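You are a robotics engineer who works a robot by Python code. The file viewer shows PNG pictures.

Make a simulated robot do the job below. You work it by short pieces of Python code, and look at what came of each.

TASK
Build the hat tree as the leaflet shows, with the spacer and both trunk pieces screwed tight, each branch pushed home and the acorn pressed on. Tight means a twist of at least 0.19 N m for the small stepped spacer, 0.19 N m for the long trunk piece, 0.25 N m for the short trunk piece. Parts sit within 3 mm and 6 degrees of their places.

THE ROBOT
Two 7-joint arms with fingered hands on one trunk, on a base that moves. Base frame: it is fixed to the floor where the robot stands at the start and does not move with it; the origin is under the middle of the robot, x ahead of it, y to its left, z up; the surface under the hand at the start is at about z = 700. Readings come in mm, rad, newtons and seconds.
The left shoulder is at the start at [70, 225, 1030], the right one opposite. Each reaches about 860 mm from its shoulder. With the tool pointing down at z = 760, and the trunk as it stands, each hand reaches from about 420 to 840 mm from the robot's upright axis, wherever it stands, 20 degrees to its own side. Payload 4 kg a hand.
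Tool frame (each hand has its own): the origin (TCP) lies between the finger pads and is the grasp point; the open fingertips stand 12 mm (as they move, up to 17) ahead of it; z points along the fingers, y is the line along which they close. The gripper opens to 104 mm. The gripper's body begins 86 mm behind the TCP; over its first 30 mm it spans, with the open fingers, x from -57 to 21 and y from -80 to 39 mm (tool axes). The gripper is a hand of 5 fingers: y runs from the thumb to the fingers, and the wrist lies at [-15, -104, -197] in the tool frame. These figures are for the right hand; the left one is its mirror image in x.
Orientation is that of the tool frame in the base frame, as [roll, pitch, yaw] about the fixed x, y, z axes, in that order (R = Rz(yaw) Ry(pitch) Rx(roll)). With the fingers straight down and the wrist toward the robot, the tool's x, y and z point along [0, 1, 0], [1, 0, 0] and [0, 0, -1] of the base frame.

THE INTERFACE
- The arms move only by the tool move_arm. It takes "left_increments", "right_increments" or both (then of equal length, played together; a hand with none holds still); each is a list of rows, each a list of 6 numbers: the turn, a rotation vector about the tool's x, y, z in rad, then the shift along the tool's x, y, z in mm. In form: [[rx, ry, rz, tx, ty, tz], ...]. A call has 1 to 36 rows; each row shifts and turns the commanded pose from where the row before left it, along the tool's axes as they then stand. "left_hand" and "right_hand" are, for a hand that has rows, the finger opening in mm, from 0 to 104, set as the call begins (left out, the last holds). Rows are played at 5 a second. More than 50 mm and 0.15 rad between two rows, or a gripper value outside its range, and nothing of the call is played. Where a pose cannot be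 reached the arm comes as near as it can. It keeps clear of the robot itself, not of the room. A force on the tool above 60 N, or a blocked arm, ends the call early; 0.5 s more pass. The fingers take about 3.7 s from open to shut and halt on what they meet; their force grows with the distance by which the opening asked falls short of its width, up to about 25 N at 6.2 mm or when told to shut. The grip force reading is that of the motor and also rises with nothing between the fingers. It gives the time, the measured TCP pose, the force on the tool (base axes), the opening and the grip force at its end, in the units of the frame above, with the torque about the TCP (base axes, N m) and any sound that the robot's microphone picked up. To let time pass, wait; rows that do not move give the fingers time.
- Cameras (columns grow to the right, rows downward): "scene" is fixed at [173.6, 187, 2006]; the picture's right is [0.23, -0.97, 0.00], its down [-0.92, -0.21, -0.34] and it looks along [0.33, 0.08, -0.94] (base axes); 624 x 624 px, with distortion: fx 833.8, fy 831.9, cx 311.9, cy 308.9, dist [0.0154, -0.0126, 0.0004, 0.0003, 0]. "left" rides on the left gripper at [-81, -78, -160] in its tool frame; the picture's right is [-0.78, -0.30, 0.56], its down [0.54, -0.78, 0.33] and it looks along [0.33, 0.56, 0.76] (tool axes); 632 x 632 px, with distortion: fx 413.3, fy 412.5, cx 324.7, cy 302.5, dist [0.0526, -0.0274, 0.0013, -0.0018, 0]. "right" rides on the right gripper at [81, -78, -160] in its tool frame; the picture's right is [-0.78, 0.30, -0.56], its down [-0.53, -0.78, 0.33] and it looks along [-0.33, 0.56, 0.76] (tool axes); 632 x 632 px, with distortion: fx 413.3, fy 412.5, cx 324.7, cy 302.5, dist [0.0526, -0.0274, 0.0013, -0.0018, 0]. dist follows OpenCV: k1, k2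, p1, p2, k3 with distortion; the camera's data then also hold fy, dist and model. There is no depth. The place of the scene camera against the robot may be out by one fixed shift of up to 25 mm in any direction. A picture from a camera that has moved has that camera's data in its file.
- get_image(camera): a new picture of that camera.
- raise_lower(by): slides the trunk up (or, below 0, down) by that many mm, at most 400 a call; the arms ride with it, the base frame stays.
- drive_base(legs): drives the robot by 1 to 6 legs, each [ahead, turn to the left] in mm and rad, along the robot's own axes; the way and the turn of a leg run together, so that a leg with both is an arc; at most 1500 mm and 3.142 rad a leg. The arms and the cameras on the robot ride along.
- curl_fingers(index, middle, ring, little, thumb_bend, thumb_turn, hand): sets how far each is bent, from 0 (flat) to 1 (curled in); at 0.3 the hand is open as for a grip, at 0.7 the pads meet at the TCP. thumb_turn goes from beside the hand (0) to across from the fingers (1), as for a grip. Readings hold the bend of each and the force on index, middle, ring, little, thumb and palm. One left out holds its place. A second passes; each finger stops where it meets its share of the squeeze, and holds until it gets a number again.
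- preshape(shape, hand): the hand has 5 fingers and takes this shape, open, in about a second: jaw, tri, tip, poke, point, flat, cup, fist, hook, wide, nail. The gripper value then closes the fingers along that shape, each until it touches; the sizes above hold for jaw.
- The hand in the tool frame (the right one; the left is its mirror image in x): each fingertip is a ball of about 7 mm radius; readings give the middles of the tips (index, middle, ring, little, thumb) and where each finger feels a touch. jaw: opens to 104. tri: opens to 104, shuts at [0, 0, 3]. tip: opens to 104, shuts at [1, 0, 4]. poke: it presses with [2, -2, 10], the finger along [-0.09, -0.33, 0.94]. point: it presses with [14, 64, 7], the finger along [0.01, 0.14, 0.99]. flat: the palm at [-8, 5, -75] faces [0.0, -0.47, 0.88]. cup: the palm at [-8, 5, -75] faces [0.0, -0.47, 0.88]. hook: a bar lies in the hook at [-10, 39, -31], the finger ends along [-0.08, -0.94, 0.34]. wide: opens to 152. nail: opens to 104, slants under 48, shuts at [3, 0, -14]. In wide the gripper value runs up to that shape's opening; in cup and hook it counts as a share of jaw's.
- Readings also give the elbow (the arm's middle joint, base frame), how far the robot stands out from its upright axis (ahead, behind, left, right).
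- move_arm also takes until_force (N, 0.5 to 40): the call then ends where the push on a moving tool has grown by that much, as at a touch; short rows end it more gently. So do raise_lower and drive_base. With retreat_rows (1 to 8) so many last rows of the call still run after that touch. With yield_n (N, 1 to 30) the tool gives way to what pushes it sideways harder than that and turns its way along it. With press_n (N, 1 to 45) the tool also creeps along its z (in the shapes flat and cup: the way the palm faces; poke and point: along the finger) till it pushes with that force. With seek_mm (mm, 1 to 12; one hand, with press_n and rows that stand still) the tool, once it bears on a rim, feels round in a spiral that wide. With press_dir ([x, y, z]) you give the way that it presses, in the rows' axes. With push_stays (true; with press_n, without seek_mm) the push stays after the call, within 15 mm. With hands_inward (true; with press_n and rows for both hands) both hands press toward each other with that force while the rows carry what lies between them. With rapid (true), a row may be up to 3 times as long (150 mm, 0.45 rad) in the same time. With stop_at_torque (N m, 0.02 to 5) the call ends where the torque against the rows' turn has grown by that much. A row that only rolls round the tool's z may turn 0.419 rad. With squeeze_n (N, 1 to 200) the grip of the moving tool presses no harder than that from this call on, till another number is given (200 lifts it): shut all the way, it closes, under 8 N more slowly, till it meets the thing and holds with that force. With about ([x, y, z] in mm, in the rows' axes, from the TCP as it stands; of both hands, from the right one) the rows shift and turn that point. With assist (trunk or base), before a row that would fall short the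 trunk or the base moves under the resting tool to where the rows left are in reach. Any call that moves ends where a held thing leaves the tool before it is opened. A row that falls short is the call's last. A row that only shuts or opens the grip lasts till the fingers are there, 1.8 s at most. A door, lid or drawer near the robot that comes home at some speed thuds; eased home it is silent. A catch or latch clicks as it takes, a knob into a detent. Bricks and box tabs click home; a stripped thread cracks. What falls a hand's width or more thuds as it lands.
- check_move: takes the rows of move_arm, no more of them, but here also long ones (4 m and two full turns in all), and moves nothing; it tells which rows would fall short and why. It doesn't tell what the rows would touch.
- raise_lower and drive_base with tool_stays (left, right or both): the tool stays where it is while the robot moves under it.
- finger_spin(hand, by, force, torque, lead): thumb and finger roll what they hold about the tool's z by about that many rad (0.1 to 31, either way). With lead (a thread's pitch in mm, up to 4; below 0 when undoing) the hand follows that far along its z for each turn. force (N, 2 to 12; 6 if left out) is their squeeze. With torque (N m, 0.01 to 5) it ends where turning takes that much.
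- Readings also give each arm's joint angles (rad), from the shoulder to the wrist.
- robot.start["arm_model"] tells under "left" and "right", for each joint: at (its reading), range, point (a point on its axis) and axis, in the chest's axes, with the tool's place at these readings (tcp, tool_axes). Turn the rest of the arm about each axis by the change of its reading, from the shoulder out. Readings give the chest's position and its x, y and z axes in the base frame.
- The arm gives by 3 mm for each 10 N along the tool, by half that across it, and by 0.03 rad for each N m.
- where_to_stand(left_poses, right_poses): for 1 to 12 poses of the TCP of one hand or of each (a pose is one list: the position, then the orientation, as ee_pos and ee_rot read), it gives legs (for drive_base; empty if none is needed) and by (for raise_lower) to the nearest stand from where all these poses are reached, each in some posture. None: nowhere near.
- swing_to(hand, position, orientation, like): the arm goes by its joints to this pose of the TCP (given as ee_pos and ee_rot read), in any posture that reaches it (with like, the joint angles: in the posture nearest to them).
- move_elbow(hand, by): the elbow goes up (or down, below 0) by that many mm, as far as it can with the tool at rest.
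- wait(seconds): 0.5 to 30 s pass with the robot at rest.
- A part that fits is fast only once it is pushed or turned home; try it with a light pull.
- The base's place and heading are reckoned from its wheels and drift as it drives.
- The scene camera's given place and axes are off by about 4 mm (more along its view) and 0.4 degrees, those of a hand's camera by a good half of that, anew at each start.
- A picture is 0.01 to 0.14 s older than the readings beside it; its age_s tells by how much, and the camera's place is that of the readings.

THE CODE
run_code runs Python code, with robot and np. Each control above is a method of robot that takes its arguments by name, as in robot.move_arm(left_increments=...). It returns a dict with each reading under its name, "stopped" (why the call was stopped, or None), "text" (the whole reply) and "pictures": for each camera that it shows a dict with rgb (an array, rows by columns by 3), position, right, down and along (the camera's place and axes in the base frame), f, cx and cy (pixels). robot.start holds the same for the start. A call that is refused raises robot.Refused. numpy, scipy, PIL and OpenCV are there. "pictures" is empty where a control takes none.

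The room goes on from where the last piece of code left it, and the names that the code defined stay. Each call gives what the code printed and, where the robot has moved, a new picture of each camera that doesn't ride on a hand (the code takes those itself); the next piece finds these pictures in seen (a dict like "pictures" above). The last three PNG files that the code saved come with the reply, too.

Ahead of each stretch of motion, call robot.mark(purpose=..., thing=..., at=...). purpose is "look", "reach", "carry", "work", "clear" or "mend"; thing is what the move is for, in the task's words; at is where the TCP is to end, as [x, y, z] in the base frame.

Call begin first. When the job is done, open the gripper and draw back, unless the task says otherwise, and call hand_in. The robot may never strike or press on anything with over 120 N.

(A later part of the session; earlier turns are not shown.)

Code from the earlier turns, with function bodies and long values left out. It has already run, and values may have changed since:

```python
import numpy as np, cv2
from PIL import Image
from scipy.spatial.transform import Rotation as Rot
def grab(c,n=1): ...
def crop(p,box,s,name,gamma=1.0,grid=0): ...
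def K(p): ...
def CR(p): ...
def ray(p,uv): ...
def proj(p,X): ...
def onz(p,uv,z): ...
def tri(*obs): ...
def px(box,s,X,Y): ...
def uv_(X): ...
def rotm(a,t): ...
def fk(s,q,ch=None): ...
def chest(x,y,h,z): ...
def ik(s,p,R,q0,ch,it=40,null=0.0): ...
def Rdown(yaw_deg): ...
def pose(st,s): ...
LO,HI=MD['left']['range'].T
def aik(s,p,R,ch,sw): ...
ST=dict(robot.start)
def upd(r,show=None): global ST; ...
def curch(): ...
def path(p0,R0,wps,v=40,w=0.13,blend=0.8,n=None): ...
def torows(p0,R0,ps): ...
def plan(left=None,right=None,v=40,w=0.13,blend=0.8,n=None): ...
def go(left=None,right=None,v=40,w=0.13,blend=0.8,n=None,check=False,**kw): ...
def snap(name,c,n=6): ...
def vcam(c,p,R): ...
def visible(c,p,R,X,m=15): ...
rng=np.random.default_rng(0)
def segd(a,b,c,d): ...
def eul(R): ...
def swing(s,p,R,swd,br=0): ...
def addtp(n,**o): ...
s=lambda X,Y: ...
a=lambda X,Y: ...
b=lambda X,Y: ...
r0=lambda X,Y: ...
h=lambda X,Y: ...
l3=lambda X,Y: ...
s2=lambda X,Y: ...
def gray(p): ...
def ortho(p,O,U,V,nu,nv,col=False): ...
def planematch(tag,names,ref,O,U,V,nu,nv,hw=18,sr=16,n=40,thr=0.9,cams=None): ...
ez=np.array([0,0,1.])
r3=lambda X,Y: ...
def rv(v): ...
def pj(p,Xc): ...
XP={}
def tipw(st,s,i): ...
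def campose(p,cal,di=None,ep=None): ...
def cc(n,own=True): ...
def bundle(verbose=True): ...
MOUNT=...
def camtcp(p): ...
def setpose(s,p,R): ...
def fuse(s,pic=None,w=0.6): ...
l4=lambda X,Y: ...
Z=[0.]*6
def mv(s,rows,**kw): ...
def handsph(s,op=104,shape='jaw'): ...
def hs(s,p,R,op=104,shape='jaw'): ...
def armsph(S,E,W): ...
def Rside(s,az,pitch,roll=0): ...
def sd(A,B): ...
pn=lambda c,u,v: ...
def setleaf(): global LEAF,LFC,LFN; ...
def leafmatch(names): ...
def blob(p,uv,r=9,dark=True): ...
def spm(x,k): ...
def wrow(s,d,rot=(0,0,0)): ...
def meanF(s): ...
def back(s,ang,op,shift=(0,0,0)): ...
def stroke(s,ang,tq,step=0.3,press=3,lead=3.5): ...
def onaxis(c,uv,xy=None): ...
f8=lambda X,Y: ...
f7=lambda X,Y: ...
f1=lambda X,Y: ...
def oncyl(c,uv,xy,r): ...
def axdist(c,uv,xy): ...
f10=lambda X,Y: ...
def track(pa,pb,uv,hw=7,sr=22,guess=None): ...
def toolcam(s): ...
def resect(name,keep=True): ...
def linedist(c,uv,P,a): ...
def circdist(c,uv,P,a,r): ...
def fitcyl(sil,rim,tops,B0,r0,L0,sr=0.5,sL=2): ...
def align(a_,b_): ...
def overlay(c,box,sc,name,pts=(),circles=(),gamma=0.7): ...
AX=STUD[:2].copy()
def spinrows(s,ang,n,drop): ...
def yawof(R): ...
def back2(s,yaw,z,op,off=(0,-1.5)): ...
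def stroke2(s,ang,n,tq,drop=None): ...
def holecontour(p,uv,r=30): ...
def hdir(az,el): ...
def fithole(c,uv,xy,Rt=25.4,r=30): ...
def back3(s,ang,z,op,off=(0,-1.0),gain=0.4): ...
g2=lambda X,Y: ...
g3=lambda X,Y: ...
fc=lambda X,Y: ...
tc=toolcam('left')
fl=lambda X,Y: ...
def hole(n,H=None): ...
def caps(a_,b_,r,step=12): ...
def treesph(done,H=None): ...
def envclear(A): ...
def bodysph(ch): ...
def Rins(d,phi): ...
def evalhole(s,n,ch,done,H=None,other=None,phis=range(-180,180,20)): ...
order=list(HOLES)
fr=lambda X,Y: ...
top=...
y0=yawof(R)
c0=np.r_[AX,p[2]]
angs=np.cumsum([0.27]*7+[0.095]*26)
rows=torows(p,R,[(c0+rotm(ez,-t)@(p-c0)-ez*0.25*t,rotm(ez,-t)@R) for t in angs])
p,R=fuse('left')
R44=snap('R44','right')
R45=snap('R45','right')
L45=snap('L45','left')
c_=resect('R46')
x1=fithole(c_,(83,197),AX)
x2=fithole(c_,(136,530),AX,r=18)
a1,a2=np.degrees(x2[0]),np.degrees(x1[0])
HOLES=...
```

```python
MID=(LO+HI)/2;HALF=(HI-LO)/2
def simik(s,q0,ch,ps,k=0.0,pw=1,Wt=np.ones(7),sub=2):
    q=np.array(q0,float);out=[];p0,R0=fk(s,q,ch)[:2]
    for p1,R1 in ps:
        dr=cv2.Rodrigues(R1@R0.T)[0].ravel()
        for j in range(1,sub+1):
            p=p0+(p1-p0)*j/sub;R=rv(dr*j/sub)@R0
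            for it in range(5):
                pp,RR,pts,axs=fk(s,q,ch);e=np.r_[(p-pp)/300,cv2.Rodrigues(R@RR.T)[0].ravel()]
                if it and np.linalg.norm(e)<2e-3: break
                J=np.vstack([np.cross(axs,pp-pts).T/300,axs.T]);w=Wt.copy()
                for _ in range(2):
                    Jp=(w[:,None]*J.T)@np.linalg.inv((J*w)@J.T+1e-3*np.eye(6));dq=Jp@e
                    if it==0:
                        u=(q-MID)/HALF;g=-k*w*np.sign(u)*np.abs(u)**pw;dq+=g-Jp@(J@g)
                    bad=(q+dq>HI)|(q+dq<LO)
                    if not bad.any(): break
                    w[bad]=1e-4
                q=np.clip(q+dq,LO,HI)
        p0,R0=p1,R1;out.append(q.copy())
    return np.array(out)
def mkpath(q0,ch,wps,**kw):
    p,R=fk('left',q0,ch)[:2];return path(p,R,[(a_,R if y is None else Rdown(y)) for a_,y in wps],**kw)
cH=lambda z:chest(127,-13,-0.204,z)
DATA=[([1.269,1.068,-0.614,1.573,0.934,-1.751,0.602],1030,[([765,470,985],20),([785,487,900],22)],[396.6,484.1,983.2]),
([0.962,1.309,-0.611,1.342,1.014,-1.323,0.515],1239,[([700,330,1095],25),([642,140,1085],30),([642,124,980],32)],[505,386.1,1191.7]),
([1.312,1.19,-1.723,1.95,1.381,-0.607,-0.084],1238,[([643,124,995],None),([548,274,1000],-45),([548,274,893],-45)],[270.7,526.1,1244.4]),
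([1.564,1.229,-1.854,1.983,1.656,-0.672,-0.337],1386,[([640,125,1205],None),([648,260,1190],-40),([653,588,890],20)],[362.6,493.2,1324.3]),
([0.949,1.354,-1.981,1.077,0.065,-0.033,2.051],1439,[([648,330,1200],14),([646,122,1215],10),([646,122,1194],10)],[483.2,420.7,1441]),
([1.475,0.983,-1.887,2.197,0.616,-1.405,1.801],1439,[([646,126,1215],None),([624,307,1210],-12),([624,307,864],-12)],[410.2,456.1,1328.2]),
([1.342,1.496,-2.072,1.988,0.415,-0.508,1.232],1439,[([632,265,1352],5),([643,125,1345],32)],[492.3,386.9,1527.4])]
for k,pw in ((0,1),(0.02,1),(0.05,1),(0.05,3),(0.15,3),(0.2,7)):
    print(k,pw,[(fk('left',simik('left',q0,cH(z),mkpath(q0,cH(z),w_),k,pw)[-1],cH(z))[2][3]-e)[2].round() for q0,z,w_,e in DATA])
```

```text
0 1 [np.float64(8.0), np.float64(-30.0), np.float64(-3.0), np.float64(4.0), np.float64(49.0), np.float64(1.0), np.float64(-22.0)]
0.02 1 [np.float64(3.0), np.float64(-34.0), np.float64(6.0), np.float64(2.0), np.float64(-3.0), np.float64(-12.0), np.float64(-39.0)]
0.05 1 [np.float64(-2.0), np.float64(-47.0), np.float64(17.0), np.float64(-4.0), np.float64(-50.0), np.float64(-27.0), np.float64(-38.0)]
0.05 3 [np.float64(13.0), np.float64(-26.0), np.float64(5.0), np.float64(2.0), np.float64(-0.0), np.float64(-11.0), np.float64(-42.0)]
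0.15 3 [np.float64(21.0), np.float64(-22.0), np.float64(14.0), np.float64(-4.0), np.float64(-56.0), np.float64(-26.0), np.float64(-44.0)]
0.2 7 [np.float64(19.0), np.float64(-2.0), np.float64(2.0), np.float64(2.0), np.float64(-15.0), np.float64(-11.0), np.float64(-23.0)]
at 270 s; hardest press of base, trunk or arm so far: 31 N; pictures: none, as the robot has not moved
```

```python
RACK={k:XP[k].copy() for k in('b1','b2','b3','b4','b5','b6','b7')}
for k in RACK: RACK[k][2]=842. if RACK[k][2]>820 else 802.
DONE=[]
def racksph(skip=()): 
    L=[caps(np.r_[v[:2],735],v-[0,0,7],9) for k,v in RACK.items() if k not in skip];return np.vstack(L) if L else np.array([[0,0,0,1.]])
def armstate(s,q=None,op=None):
    q=np.array(ST[s+'_joint angles']) if q is None else q;p,R,pts,_=fk(s,q,curch())
    return np.vstack([armsph(pts[1],pts[3],pts[5]),hs(s,p,R,op or ST[s+'_opening'],ST[s+'_shape'])])
def evalpath(s,q0,wps,obst,op=30,held=0,other=None,v=40,w=0.13,blend=0.8,verbose=False,shape='tri'):
    ch=curch();p0,R0=fk(s,q0,ch)[:2];ps=path(p0,R0,wps,v,w,blend);Q=simik(s,q0,ch,ps,0.2,7);Bd=bodysph(ch);rows=[]
    for (p,R),q in zip(ps,Q):
        pp,RR,pts,_=fk(s,q,ch);A=armsph(pts[1],pts[3],pts[5]);H=hs(s,p,R,op,shape)
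        Hb=caps(p,p+R[:,2]*(held-7),8) if held else H
        rows.append([min(sd(A,obst),envclear(A)),sd(np.vstack([A[5:],H]),Bd),sd(H,obst),sd(Hb,obst),999 if other is None else sd(np.vstack([A,H,Hb]),other),np.minimum(q-LO,HI-q).min()*100,np.linalg.norm(pp-p),pts[3][2]])
    rows=np.array(rows)
    if verbose:
        for nme,r_ in zip(('arm','body','hand','held','other','marg','err','elbz'),rows.T): print('%5s'%nme,' '.join('%4d'%x for x in r_))
        print('q',Q[-1].round(2))
    return rows,Q
def gpose(k,yaw,depth=15): return RACK[k]-[0,0,depth],Rdown(yaw)
q0=np.array(ST['left_joint angles']);p,R=fuse('left')
OB=np.vstack([treesph(DONE),racksph(['b7'])])
for yaw in (-70,-30):
    g,Rg=gpose('b7',yaw)
    W1=[(np.r_[p[:2],1365],R),([520,270,1300],Rdown(-120)),(g+[0,0,120],Rg),(g,Rg)]
    rows,Q=evalpath('left',q0,W1,OB,op=60,verbose=True)
    P_,d=hole('LH1')
    for phi in (-100,-80,-60,-40):
        Ri=Rins(d,phi);W2=[(g+[0,0,130],Rg),(P_+d*200,Ri),(P_+d*140,Ri),(P_+d*90,Ri)]
        rows,Q2=evalpath('left',Q[-1],W2,OB,held=125);print(yaw,phi,len(rows),rows.min(0).round(),rows[:,6].max().round(),Q2[-1].round(2),fk('left',Q2[-1],curch())[2][[3,5]].round().tolist())
```

```text
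arm  150  167  160  147  138  131  130  133  127  122  105   96   91   83   80   80   84   94  102  103   84  101  111
 body  245  241  243  248  252  255  257  258  257  253  250  246  243  240  239  239  241  244  249  251  238  226  219
 hand    1   24   31   31   43   63   69   81   97  111  119  129  141  154  167  178  187  160  133  104   79   50   42
 held    1   24   31   31   43   63   69   81   97  111  119  129  141  154  167  178  187  160  133  104   79   50   42
other  999  999  999  999  999  999  999  999  999  999  999  999  999  999  999  999  999  999  999  999  999  999  999
 marg    4    2    4   11   18   23   27   31   33   37   45   43   42   41   43   40   30   18    7   12   27   42   49
  err    0    0    0    0    0    0    0    0    0    0    0    0    0    0    0    0    0    0    0    8    0    0    0
 elbz 1496 1525 1530 1524 1515 1503 1489 1473 1457 1440 1429 1423 1420 1421 1424 1428 1430 1428 1424 1405 1345 1302 1287
q [-0.37  1.11 -0.6   1.41  2.37 -0.47 -2.02]
-70 -100 18 [  81.   58.   43.  -30.  999.    0.    0. 1156.] 46.0 [ 0.33  0.52 -1.25  2.02  2.52  1.65 -2.56] [[373.0, 317.0, 1161.0], [406.0, 8.0, 1159.0]]
-70 -80 18 [  78.   48.   43.  -30.  999.    0.    0. 1153.] 214.0 [ 0.43  0.59 -1.27  2.09  2.81  1.58 -2.83] [[398.0, 332.0, 1182.0], [426.0, 23.0, 1186.0]]
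-70 -60 18 [  81.   73.   43.  -30.  999.    0.    0. 1297.] 99.0 [-1.15  2.57  0.17  2.32  2.86  0.9  -1.71] [[535.0, 314.0, 1534.0], [474.0, 183.0, 1259.0]]
-70 -40 18 [  81.   89.   43.  -30.  999.    0.    0. 1297.] 93.0 [-1.15  2.57  0.17  2.25  2.86  0.67 -1.92] [[535.0, 314.0, 1534.0], [493.0, 186.0, 1254.0]]
  arm  150  167  160  148  138  132  130  133  127  122  106   95   88   78   72   70   69   69   70   77  103  107  108  116  131  134
 body  245  241  243  248  252  255  257  258  257  254  250  246  242  237  234  231  230  230  223  210  199  189  186  187  186  187
 hand    1   24   31   31   43   63   69   80   96  111  117  125  135  146  152  158  165  172  181  173  144  116   86   60   32   22
 held    1   24   31   31   43   63   69   80   96  111  117  125  135  146  152  158  165  172  181  173  144  116   86   60   32   22
other  999  999  999  999  999  999  999  999  999  999  999  999  999  999  999  999  999  999  999  999  999  999  999  999  999  999
 marg    4    2    4   11   17   23   27   31   33   36   45   42   39   36   34   33   33   34   30   25   44   43   43   47   51   56
  err    0    0    0    0    0    0    0    0    0    0    0    0    0    0    0    0    0    0    0    0    0    0    0    0    0    0
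 elbz 1496 1525 1530 1524 1515 1503 1489 1473 1457 1441 1430 1422 1417 1416 1418 1421 1426 1431 1437 1443 1450 1432 1404 1371 1336 1324
q [ 0.51  1.23 -2.    1.58  1.86  0.57 -0.55]
-30 -100 18 [ 105.   67.   33.  -30.  999.    2.    0. 1153.] 1.0 [ 0.32  0.51 -1.24  2.02  2.51  1.64 -2.57] [[370.0, 316.0, 1159.0], [406.0, 8.0, 1159.0]]
-30 -80 18 [ 105.   67.   33.  -30.  999.    0.    0. 1145.] 4.0 [ 0.42  0.59 -1.26  2.09  2.81  1.58 -2.83] [[397.0, 332.0, 1181.0], [426.0, 23.0, 1186.0]]
-30 -60 18 [ 105.  -15.   33.  -30.  999.    0.    0. 1177.] 637.0 [ 0.45  0.62 -1.34  2.1   2.86  1.53 -3.  ] [[401.0, 342.0, 1189.0], [414.0, 31.0, 1177.0]]
-30 -40 18 [  91.   81.   33.  -30.  999.    0.    0. 1335.] 549.0 [-1.15  2.57  0.17  2.25  2.86  0.67 -1.92] [[535.0, 314.0, 1534.0], [493.0, 186.0, 1254.0]]
at 270 s; hardest press of base, trunk or arm so far: 31 N; pictures: none, as the robot has not moved
```

```python
import time;t0=time.time()
def summ(rows,Q,ntail=3): return 'n%d arm%d body%d hand%d held%d oth%d marg%d err%d j6[%.2f %.2f] dq%.2f'%(len(rows),*rows[:,:3].min(0),rows[:-ntail,3].min(),rows[:,4].min(),rows[3:,5].min(),rows[:,6].max(),Q[:,5].min(),Q[:,5].max(),np.abs(np.diff(Q,axis=0)).max())
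for bk in ('b7','b5'):
  OB=np.vstack([treesph(DONE),racksph([bk])])
  for yaw in (-150,-120,-95):
    g,Rg=gpose(bk,yaw)
    W1=[(np.r_[p[:2],1365],R),([520,270,1300],Rdown(-155)),(g+[0,0,120],Rg),(g,Rg)]
    rows,Q=evalpath('left',q0,W1,OB,op=40);print(bk,yaw,summ(rows[2:],Q),Q[-1].round(2))
    P_,d=hole('LH1')
    for phi in (-80,-50,-20,10):
        Ri=Rins(d,phi);W2=[(g+[0,0,150],Rg),(P_+d*200,Ri),(P_+d*140,Ri),(P_+d*90,Ri)]
        rows,Q2=evalpath('left',Q[-1],W2,OB,held=125);print('   ',phi,summ(rows,Q2),Q2[-1].round(2),fk('left',Q2[-1],curch())[2][[3,5]].round().tolist())
print(time.time()-t0)
```

```text
b7 -150 n19 arm130 body239 hand17 held26 oth999 marg12 err0 j6[-2.01 -0.94] dq0.15 [ 0.71  1.05 -1.83  1.26  2.07 -0.95 -2.58]
    -80 n23 arm117 body64 hand31 held29 oth999 marg3 err0 j6[-1.92 -0.61] dq0.38 [ 0.5   0.6  -1.34  2.09 -0.3  -1.6   0.37] [[413.0, 334.0, 1192.0], [426.0, 23.0, 1186.0]]
    -50 n20 arm98 body88 hand30 held29 oth999 marg10 err0 j6[-1.81 -0.83] dq0.32 [ 0.87  0.66 -1.58  2.09  0.26 -1.5   0.12] [[485.0, 334.0, 1264.0], [469.0, 27.0, 1220.0]]
    -20 n18 arm54 body126 hand31 held29 oth999 marg21 err0 j6[-1.69 -0.97] dq0.28 [ 1.08  0.61 -1.68  1.97  0.74 -1.45 -0.33] [[521.0, 312.0, 1305.0], [516.0, 8.0, 1238.0]]
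    10 n18 arm22 body178 hand31 held29 oth999 marg30 err0 j6[-1.70 -0.97] dq0.24 [ 1.22  0.47 -1.79  1.78  1.13 -1.51 -0.8 ] [[547.0, 267.0, 1331.0], [557.0, -29.0, 1236.0]]
b7 -120 n19 arm114 body240 hand24 held26 oth999 marg12 err0 j6[-2.01 -0.75] dq0.15 [ 0.61  1.14 -1.77  1.26  2.44 -0.77 -2.5 ]
    -80 n20 arm113 body64 hand35 held29 oth999 marg3 err0 j6[-1.92 -0.44] dq0.57 [ 0.5   0.61 -1.35  2.09 -0.29 -1.6   0.38] [[415.0, 334.0, 1194.0], [426.0, 23.0, 1186.0]]
    -50 n18 arm100 body86 hand35 held29 oth999 marg8 err0 j6[-1.81 -0.63] dq0.43 [ 0.85  0.66 -1.55  2.09  0.25 -1.51  0.09] [[481.0, 335.0, 1258.0], [469.0, 27.0, 1220.0]]
    -20 n18 arm56 body122 hand35 held29 oth999 marg19 err0 j6[-1.72 -0.78] dq0.32 [ 1.06  0.61 -1.65  1.97  0.73 -1.46 -0.34] [[517.0, 313.0, 1299.0], [516.0, 8.0, 1239.0]]
    10 n18 arm23 body172 hand35 held29 oth999 marg27 err0 j6[-1.73 -0.78] dq0.28 [ 1.2   0.48 -1.76  1.78  1.12 -1.52 -0.81] [[545.0, 268.0, 1327.0], [557.0, -29.0, 1236.0]]
b7 -95 n19 arm104 body240 hand26 held26 oth999 marg3 err0 j6[-2.01 -0.53] dq0.21 [ 0.43  1.2  -1.63  1.32  2.75 -0.59 -2.47]
    -80 n18 arm106 body63 hand41 held29 oth999 marg2 err0 j6[-1.89 -0.24] dq0.93 [ 0.4   0.58 -1.23  2.09 -0.35 -1.57  0.28] [[390.0, 332.0, 1177.0], [426.0, 23.0, 1186.0]]
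    -50 n18 arm106 body84 hand41 held29 oth999 marg7 err0 j6[-1.86 -0.40] dq0.61 [ 0.7   0.65 -1.38  2.09  0.19 -1.54 -0.03] [[455.0, 337.0, 1230.0], [469.0, 27.0, 1220.0]]
    -20 n18 arm62 body118 hand40 held29 oth999 marg16 err0 j6[-1.82 -0.50] dq0.44 [ 0.95  0.61 -1.53  1.97  0.68 -1.52 -0.41] [[503.0, 316.0, 1276.0], [516.0, 8.0, 1239.0]]
    10 n18 arm26 body165 hand39 held29 oth999 marg17 err0 j6[-1.83 -0.58] dq0.42 [ 1.14  0.48 -1.69  1.78  1.08 -1.57 -0.83] [[537.0, 272.0, 1311.0], [557.0, -29.0, 1236.0]]
b5 -150 n19 arm112 body226 hand-3 held26 oth999 marg12 err0 j6[-2.01 -1.20] dq0.19 [ 0.73  0.89 -1.7   0.81  2.12 -1.22 -2.78]
    -80 n23 arm124 body79 hand7 held19 oth999 marg8 err0 j6[-1.91 -0.63] dq0.40 [ 0.49  0.6  -1.33  2.09 -0.3  -1.6   0.37] [[412.0, 334.0, 1191.0], [426.0, 23.0, 1186.0]]
    -50 n20 arm90 body98 hand7 held23 oth999 marg15 err0 j6[-1.80 -0.88] dq0.33 [ 0.87  0.66 -1.58  2.09  0.26 -1.51  0.11] [[484.0, 335.0, 1263.0], [469.0, 27.0, 1220.0]]
    -20 n18 arm50 body130 hand7 held27 oth999 marg28 err0 j6[-1.69 -1.09] dq0.29 [ 1.08  0.61 -1.68  1.97  0.74 -1.45 -0.33] [[520.0, 312.0, 1304.0], [516.0, 8.0, 1238.0]]
    10 n18 arm16 body182 hand7 held28 oth999 marg30 err0 j6[-1.70 -1.23] dq0.23 [ 1.22  0.47 -1.78  1.78  1.13 -1.51 -0.8 ] [[546.0, 267.0, 1331.0], [557.0, -29.0, 1236.0]]
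b5 -120 n19 arm106 body229 hand12 held26 oth999 marg12 err0 j6[-2.01 -1.02] dq0.19 [ 0.64  0.97 -1.62  0.83  2.42 -1.08 -2.56]
    -80 n20 arm116 body81 hand14 held23 oth999 marg7 err0 j6[-1.91 -0.50] dq0.53 [ 0.49  0.6  -1.33  2.09 -0.3  -1.6   0.36] [[411.0, 333.0, 1191.0], [426.0, 23.0, 1186.0]]
    -50 n18 arm100 body98 hand14 held27 oth999 marg14 err0 j6[-1.82 -0.71] dq0.40 [ 0.84  0.66 -1.55  2.09  0.25 -1.51  0.09] [[480.0, 335.0, 1257.0], [469.0, 27.0, 1220.0]]
    -20 n18 arm56 body129 hand14 held28 oth999 marg27 err0 j6[-1.71 -0.91] dq0.29 [ 1.06  0.61 -1.65  1.97  0.73 -1.46 -0.35] [[517.0, 313.0, 1299.0], [516.0, 8.0, 1239.0]]
    10 n18 arm23 body181 hand14 held28 oth999 marg28 err0 j6[-1.72 -1.05] dq0.24 [ 1.2   0.48 -1.76  1.78  1.12 -1.52 -0.81] [[544.0, 268.0, 1326.0], [557.0, -29.0, 1236.0]]
b5 -95 n19 arm103 body233 hand24 held26 oth999 marg12 err0 j6[-2.01 -0.79] dq0.17 [ 0.52  1.07 -1.54  0.95  2.64 -0.87 -2.38]
    -80 n18 arm112 body85 hand24 held27 oth999 marg8 err0 j6[-1.89 -0.38] dq0.76 [ 0.43  0.59 -1.27  2.09 -0.33 -1.58  0.32] [[399.0, 333.0, 1183.0], [426.0, 23.0, 1186.0]]
    -50 n18 arm103 body97 hand24 held28 oth999 marg13 err0 j6[-1.83 -0.54] dq0.46 [ 0.76  0.66 -1.46  2.09  0.22 -1.53  0.03] [[467.0, 337.0, 1243.0], [469.0, 27.0, 1220.0]]
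    -20 n18 arm59 body128 hand24 held28 oth999 marg24 err0 j6[-1.76 -0.70] dq0.33 [ 1.    0.61 -1.58  1.97  0.7  -1.5  -0.38] [[510.0, 315.0, 1286.0], [516.0, 8.0, 1239.0]]
    10 n18 arm25 body179 hand24 held28 oth999 marg22 err0 j6[-1.78 -0.81] dq0.28 [ 1.17  0.48 -1.72  1.78  1.09 -1.55 -0.82] [[540.0, 271.0, 1318.0], [557.0, -29.0, 1236.0]]
0.9557883739471436
at 270 s; hardest press of base, trunk or arm so far: 31 N; pictures: none, as the robot has not moved
```

```python
g,Rg=gpose('b7',-115);OB=np.vstack([treesph(DONE),racksph(['b7'])])
W1=[(np.r_[p[:2],1365],R),([520,270,1300],Rdown(-155)),(g+[0,0,120],Rg),(g,Rg)]
rows,Q=evalpath('left',q0,W1,OB,op=40);P_,d=hole('LH1');Ri=Rins(d,-50)
W2=[(g+[0,0,150],Rg),(P_+d*190,Ri),(P_+d*140,Ri),(P_+d*90,Ri)];rows,Q2=evalpath('left',Q[-1],W2,OB,held=125)
LS=np.vstack([armstate('left',q,30) for q in Q2[6:]]);print(hs('left',P_+d*140,Ri)[12])
Rh=Rside('right',100,15);ph=np.r_[AX,1050];qr=np.array(ST['right_joint angles']);best=[]
for i in range(6000):
    az,pt=rng.uniform(60,125),rng.uniform(0,40);Rr=Rside('right',az,pt);pr=ph+rng.uniform([-120,-300,-160],[100,-80,60])
    H=hs('right',pr,Rr)
    if sd(H,LS)<50 or sd(H,OB)<40: continue
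    o=aik('right',pr,Rr,curch(),np.radians(30))
    if o is None or o[3][0,0]<0.3 or o[0][0,0,3]<0.6: continue
    c_=sd(armsph(o[4],o[1][0],o[2]),LS)
    if c_<55: continue
    vis=visible('right',pr,Rr,[P_,P_+d*50]).all();cam=pr+Rr@MOUNT['right'][0]-P_
    best.append((np.linalg.norm(pr-ph)+100*Rot.from_matrix(Rr.T@Rh).magnitude()-100*vis,vis,az,pt,pr,np.degrees(np.arccos(cam@d/np.linalg.norm(cam))),o[0][0,0]))
best.sort(key=lambda x:x[0])
for b_ in best[:6]:print(b_)
```

```text
[ 379.84     1.153 1169.722   27.   ]
(np.float64(68.52935048338097), np.True_, 105.12818987113363, 22.275207937857115, array([ 734.357,    4.274, 1079.19 ]), np.float64(39.500457559393354), array([ 0.742, -0.044, -0.615,  0.743,  1.68 , -0.899, -0.2  ]))
(np.float64(70.57723793583654), np.True_, 98.72648767611093, 6.356772808484763, array([604.499,   3.284, 959.365]), np.float64(31.64266260085993), array([ 0.359,  0.041, -0.669,  0.777,  2.217, -0.862, -0.677]))
(np.float64(74.09090928095904), np.True_, 94.12345172035856, 25.509455774675352, array([681.762,   4.292, 962.064]), np.float64(30.550603935846212), array([ 0.478,  0.002, -0.677,  0.839,  1.745, -0.6  , -0.362]))
(np.float64(74.13916305456581), np.True_, 93.78052261812937, 25.398744648218326, array([ 718.556,   -8.923, 1036.856]), np.float64(33.49353874075535), array([ 0.548,  0.037, -0.639,  1.   ,  1.504, -0.658, -0.022]))
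(np.float64(77.92488638477147), np.True_, 108.21723934150637, 15.782673083831963, array([626.615, -13.494, 962.116]), np.float64(33.70376871439844), array([ 0.509,  0.017, -0.628,  0.661,  1.953, -0.991, -0.589]))
(np.float64(77.99134787938468), np.True_, 107.48136124970723, 34.278256535074114, array([ 729.547,   13.081, 1071.521]), np.float64(38.435747570824894), array([ 0.732, -0.052, -0.628,  0.866,  1.38 , -0.903, -0.06 ]))
at 270 s; hardest press of base, trunk or arm so far: 31 N; pictures: none, as the robot has not moved
```

```python
robot.mark(purpose='clear',thing='short trunk piece',at=[641,122,1360])
mv('left',[Z]+[wrow('left',[0,0,d_]) for d_ in (15,25,20)],left_hand=66)
p,R=fuse('left');fuse('right')
robot.mark(purpose='reach',thing='long branch',at=list(g))
go(left=[([540,250,1340],Rdown(-160)),(g+[0,0,120],Rg),(g+[0,0,2],Rg)],right=[([730,-8,1052],Rside('right',100,22))],left_hand=38)
L50=snap('L50','left');p,R=fuse('left',L50);print(R.T@(RACK['b7']-p),ST['left_fingertips'])
overlay(cc('L50'),(240,280,500,500),5,'a.png',[RACK['b7']],[(RACK['b7'],ez,8),(np.r_[RACK['b7'][:2],749],ez,8)])
R50=snap('R50','right');crop(R50,(0,0,632,632),2,'b.png',0.7,grid=50)
```

```text
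left p [ 639.9  122.9 1357.5] rot [3.127, -0.004, -1.506] F [-0.5, 0.3, 0.2] T [-0.03, 0.0, 0.02] open 66.1 ff [0.0, 0.0, 0.0, 0.1, 0.0, 0.0] 
   q [1.929, 0.688, -1.801, 1.347, 2.402, -2.011, -2.093] elb [526.1, 332.8, 1526.8]
   t 272.8 chest [127.3, -14.2, 1439.9] stopped None ["left joints allow a turn about the tool's z of: [0.873, -5.236]", 'hardest press of base, trunk or arm so far: 31 N', 'stops so far: 1']
left p [440.3 337.8 830.1] rot [-3.14, 0.003, -0.434] F [-0.7, 0.0, 0.8] T [-0.01, 0.02, 0.01] open 36.5 ff [0.1, 0.0, 0.0, 0.0, 0.1, 0.0] 
   q [0.607, 1.154, -1.784, 1.272, 2.51, -0.735, -2.489] elb [381.3, 461.9, 1310.0]
right p [ 729.8  -10.1 1050. ] rot [-3.133, -1.19, 1.735] F [-0.6, -0.2, 0.8] T [0.03, -0.02, 0.03] open 103.9 ff [0.0, 0.0, 0.0, 0.0, 0.0, 0.0] 
   q [0.67, -0.002, -0.646, 0.789, 1.728, -0.792, -0.216] elb [365.5, -281.3, 1190.7]
   t 277.2 chest [127.7, -12.7, 1438.3] stopped None ["left joints allow a turn about the tool's z of: [3.142, -6.283]", "right joints allow a turn about the tool's z of: [1.571, -0.349]", 'hardest press of base, trunk or arm so far: 31 N', 'stops so far: 1']
   err left [-1.59   0.822  1.1  ] [0.003 0.002 0.002]
   err right [-0.2 -2.1 -2. ] [ 0.003  0.004 -0.002]
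[ -0.262   0.489 -11.884] [[-9.0, 25.7, 3.8], [9.0, 25.9, 3.3], [24.7, -6.5, -54.8], [36.6, -9.7, -62.3], [0.6, -27.3, 2.8]]
at 277 s; hardest press of base, trunk or arm so far: 31 N; pictures: scene, a.png, b.png
```

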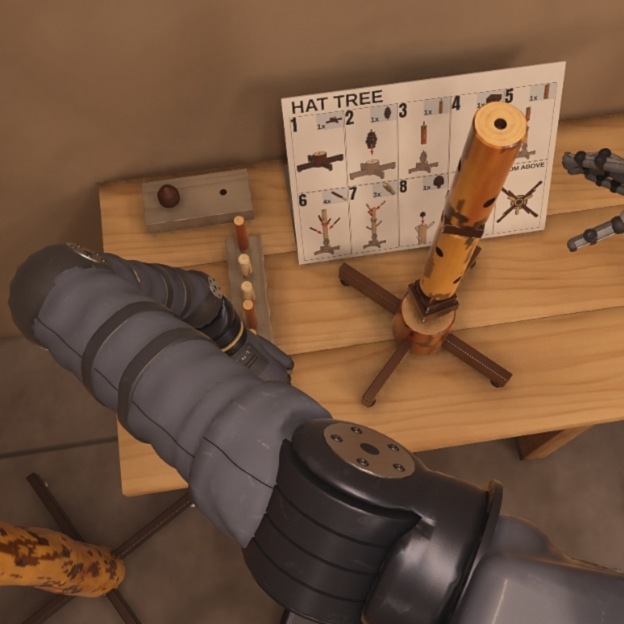

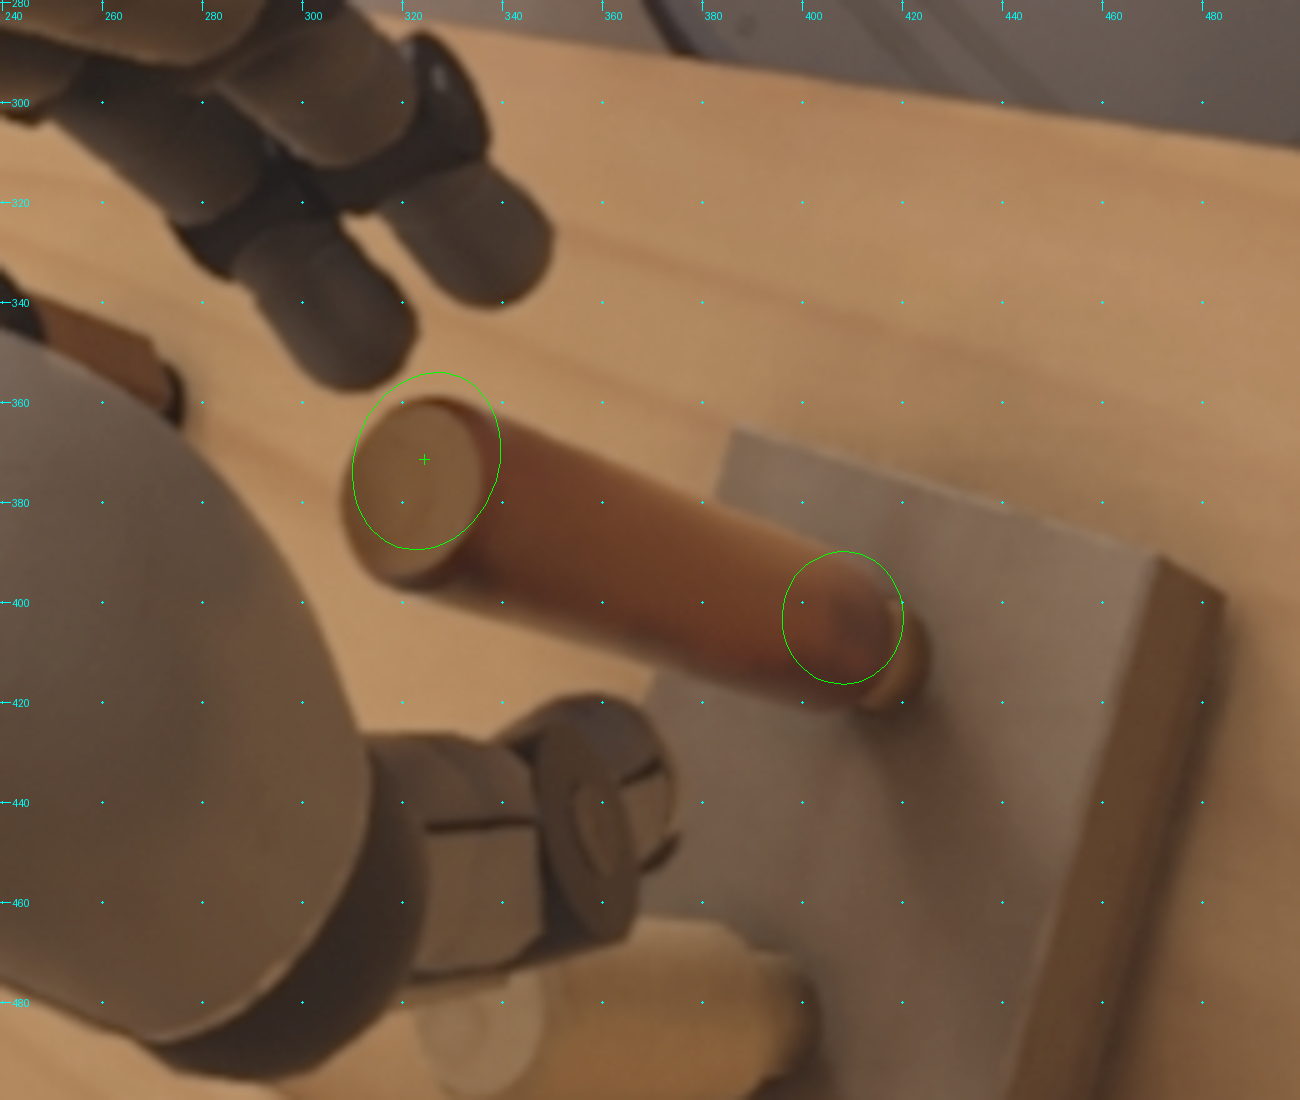

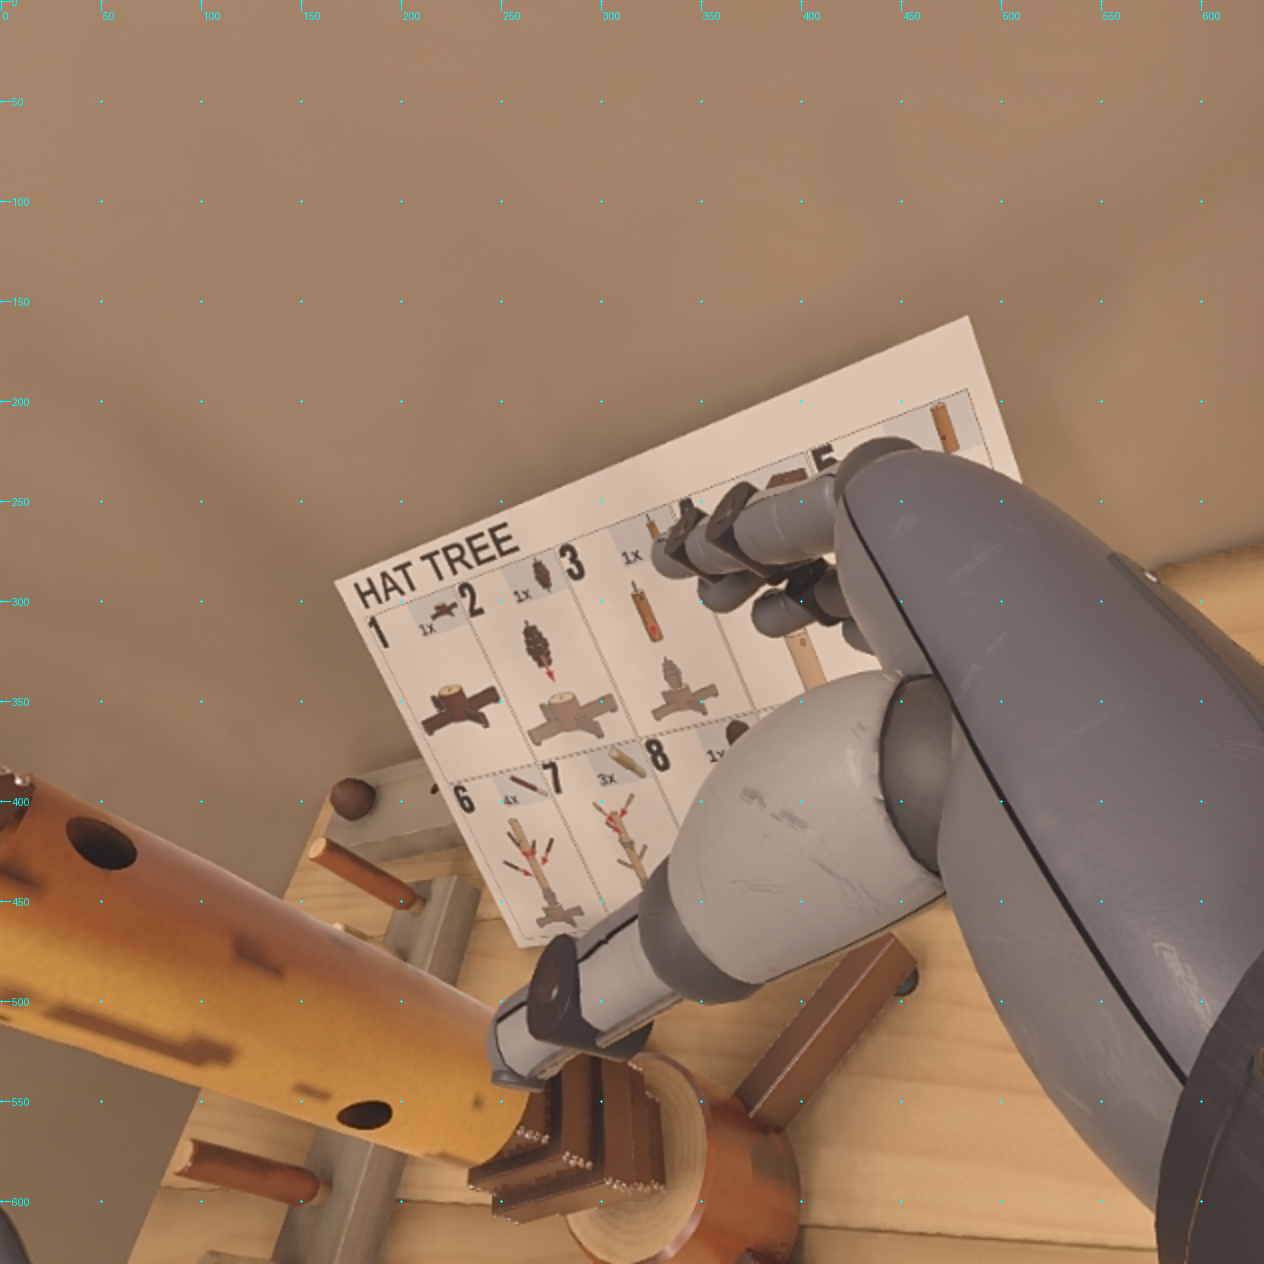

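```python
fb=lambda X,Y:px((240,280),5,X,Y)
o=onz(tc,fb(413,491),-12);print(o)
mv('left',[[0,0,0,o[0],o[1]+1.5,5],Z,Z,Z,Z,Z],left_hand=0,squeeze_n=16);print(ST['left_fingertips'])
L51=snap('L51','left');p,R=fuse('left',L51);pgrip=p.copy()
robot.mark(purpose='carry',thing='long branch',at=list(P_+d*85))
mv('left',[wrow('left',[0,0,d_]) for d_ in (5,10,15,20,20,15)])
L52=snap('L52','left');p,R=fuse('left',L52);print(ST['left_fingertips'])
Image.fromarray(np.vstack([np.array(crop(x,(260,310,480,470),5,'a.png',0.7,grid=20)) for x in(L51,L52)])).save('a.png')
```

```text
[  0.464  -1.323 -12.   ]
left p [443.8 336.6 824. ] rot [-3.14, 0.003, -0.434] F [-0.6, -0.4, 0.2] T [-0.01, 0.02, 0.0] open 10.2 ff [6.3, 6.0, 0.0, 0.1, 9.9, 0.1] 
   q [0.595, 1.134, -1.777, 1.246, 2.517, -0.74, -2.499] elb [383.4, 462.4, 1304.7]
   t 278.9 chest [127.6, -12.5, 1438.3] stopped None ['left_mean force: [0.04, 0.1, 0.21]', 'left_touch: [[-7.0, 10.9, 3.5], [4.8, 8.8, 5.6], -, -, [-1.2, -6.9, 2.8]]', 'right_mean force: [-0.23, 0.08, -0.09]', "left joints allow a turn about the tool's z of: [3.142, -6.283]", 'hardest press of base, trunk or arm so far: 31 N', 'stops so far: 1']
[[-9.5, 15.3, 4.0], [8.7, 11.1, 4.1], [23.9, -7.4, -60.0], [36.3, -8.0, -66.2], [-1.5, -10.9, 3.8]]
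left p [441.3 337.6 909. ] rot [-3.138, 0.003, -0.434] F [-0.7, 0.7, 0.0] T [0.01, 0.01, -0.01] open 10.7 ff [9.9, 9.9, 0.0, 0.0, 13.8, 0.0] 
   q [0.648, 1.381, -1.679, 1.581, 2.295, -0.766, -2.258] elb [353.9, 499.2, 1371.8]
   t 280.6 chest [127.6, -12.5, 1437.9] stopped None ['left_touch: [[-7.5, 10.6, 3.9], [4.8, 7.3, 5.2], -, -, [-1.5, -6.3, 2.7]]', "left joints allow a turn about the tool's z of: [2.793, -0.524]", 'hardest press of base, trunk or arm so far: 31 N', 'stops so far: 1']
[[-9.5, 15.3, 4.0], [8.7, 11.1, 4.1], [24.7, -4.2, -66.6], [36.8, -5.2, -69.6], [-1.1, -11.2, 1.5]]
at 281 s; hardest press of base, trunk or arm so far: 31 N; pictures: scene, a.png
```

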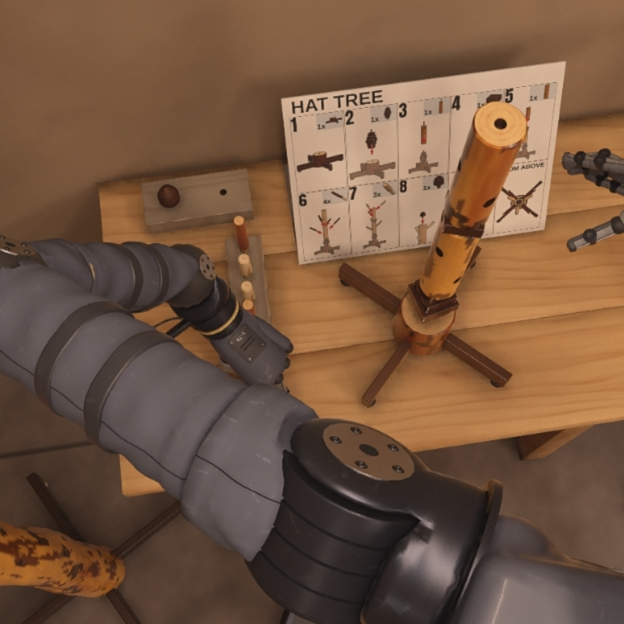

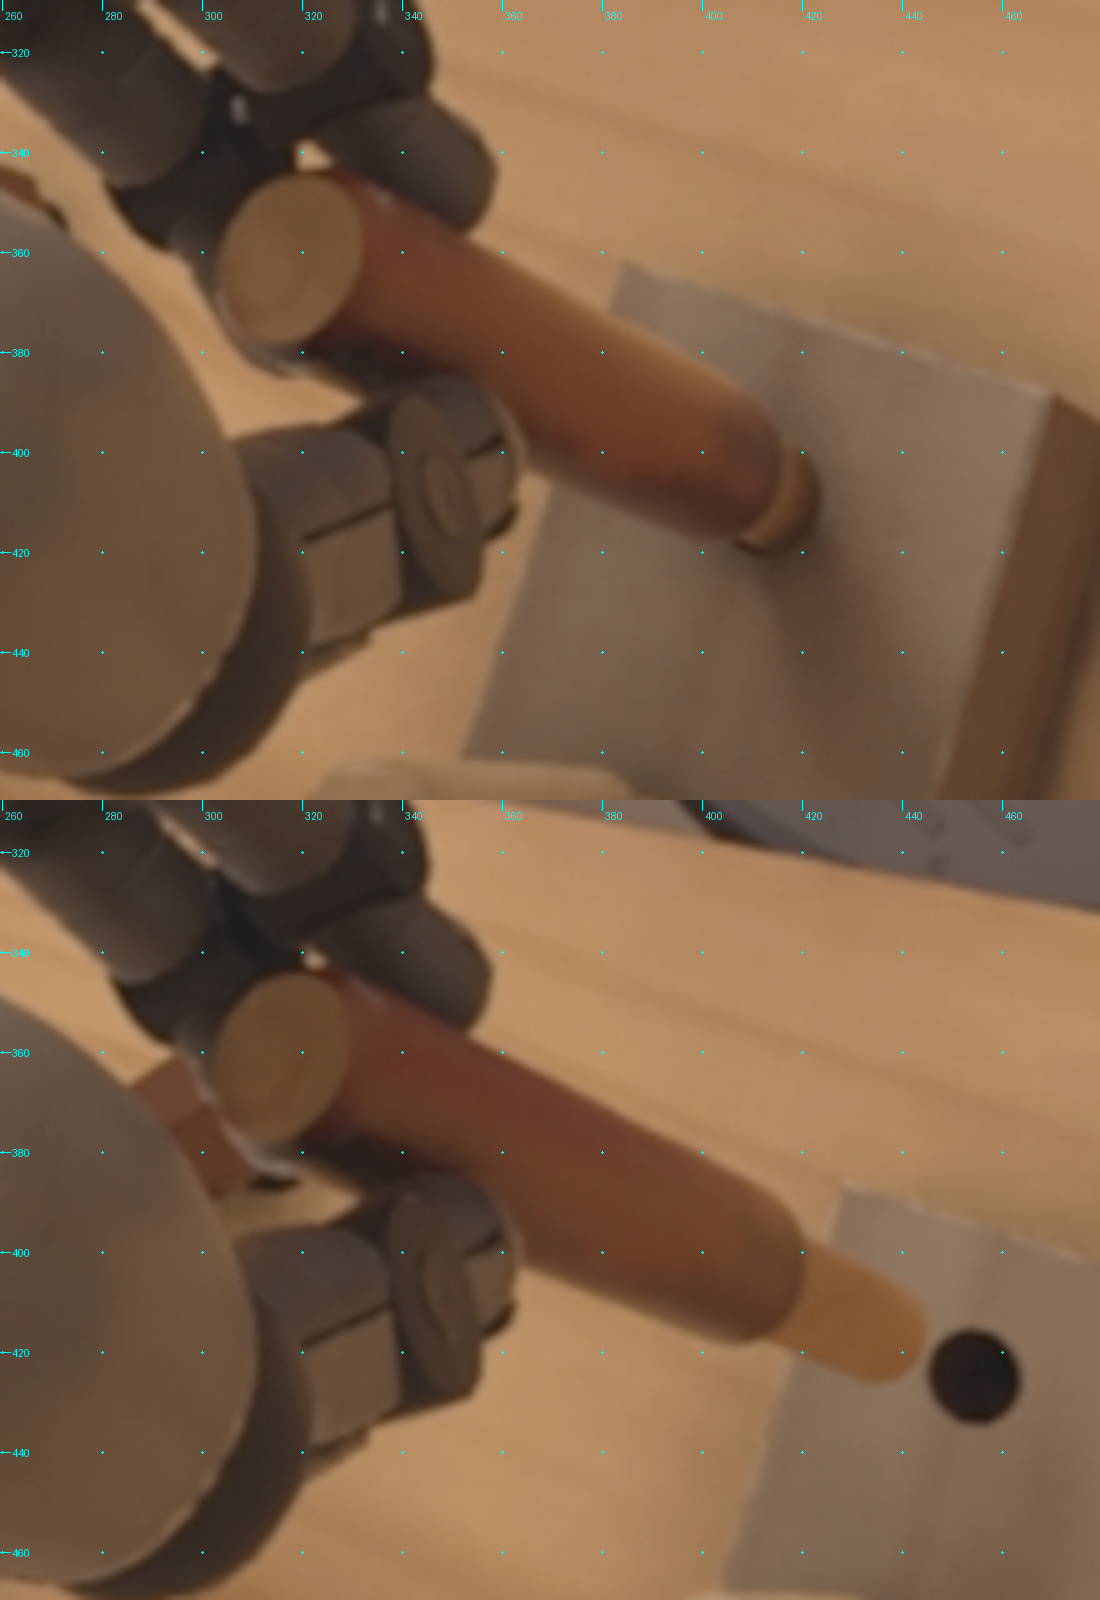

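```python
fb=lambda X,Y:px((260,310),5,X,Y)
TOPT=onz(tc,fb(283,1056-800),-18);TIPT=onz(tc,fb(879,1335-800),121);print(TOPT,TIPT,pgrip)
def inspose(n,phi,e,TOPT,TIPT):
    """pose with the branch on the hole's axis, tip e mm outside the mouth"""
    P_,d=hole(n);a_=(TOPT-TIPT)/np.linalg.norm(TOPT-TIPT);R=Rins(d,phi);R=align(R@a_,d)@R
    return P_+d*e-R@TIPT,R
del RACK['b7'];OB=np.vstack([treesph(DONE),racksph()])
W2=[(p+[0,0,60],R),inspose('LH1',-50,70,TOPT,TIPT),inspose('LH1',-50,22,TOPT,TIPT)]
rows,Q2=evalpath('left',ST['left_joint angles'],W2,OB,held=125,other=armstate('right'),verbose=True,w=0.11)
if rows[:,:5].min()>0 and rows[:,4].min()>30 and rows[:,6].max()<5:
    go(left=W2,w=0.11)
    L53=snap('L53','left');p,R=fuse('left',L53);R53=snap('R53','right')
    crop(L53,(280,320,520,490),5,'a.png',0.7,grid=20);crop(R53,(0,432,280,632),5,'b.png',0.7,grid=20)
```

```text
[ -2.54    4.263 -18.   ] [ -2.244  -3.063 121.   ] [443.302 336.02  822.97 ]
  arm  119  113  112  113  114  119  133  133  134  138  130  116  113  111
 body  253  253  250  236  226  196  161  130  106   93   92  101  115  120
 hand   96  124  145  155  130  109   93   86   89   96  101  108   90   81
 held   30   48   65   89  114  128  106   80   57   41   35   35   18    9
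other  326  326  326  295  263  232  202  177  155  139  121   99   88   82
 marg   59   65   63   48   36   25   17   11    9   11   16   24   29   30
  err    0    0    0    0    0    0    0    0    0    0    0    0    0    0
 elbz 1379 1402 1415 1417 1410 1396 1373 1342 1307 1277 1256 1246 1250 1253
q [ 0.85  0.61 -1.5   2.2   0.28 -1.63  0.09]
left p [ 558.4   26.8 1070.9] rot [-2.584, -0.603, -0.023] F [-0.4, -0.3, -0.1] T [0.0, -0.01, -0.03] open 10.5 ff [10.5, 10.0, 0.0, 0.1, 13.9, 0.1] 
   q [0.888, 0.62, -1.532, 2.208, 0.3, -1.611, 0.122] elb [490.2, 320.0, 1262.9]
   t 283.9 chest [126.1, -12.8, 1441.4] stopped None ['left_touch: [[-5.5, 11.0, 3.1], [4.8, 7.0, 4.9], -, -, [0.8, -5.9, 2.9]]', "left joints allow a turn about the tool's z of: [3.491, -2.443]", 'hardest press of base, trunk or arm so far: 31 N', 'stops so far: 1']
   err left [-0.269  0.99   2.717] [-0.007  0.001  0.002]
at 284 s; hardest press of base, trunk or arm so far: 31 N; pictures: scene, a.png, b.png
```

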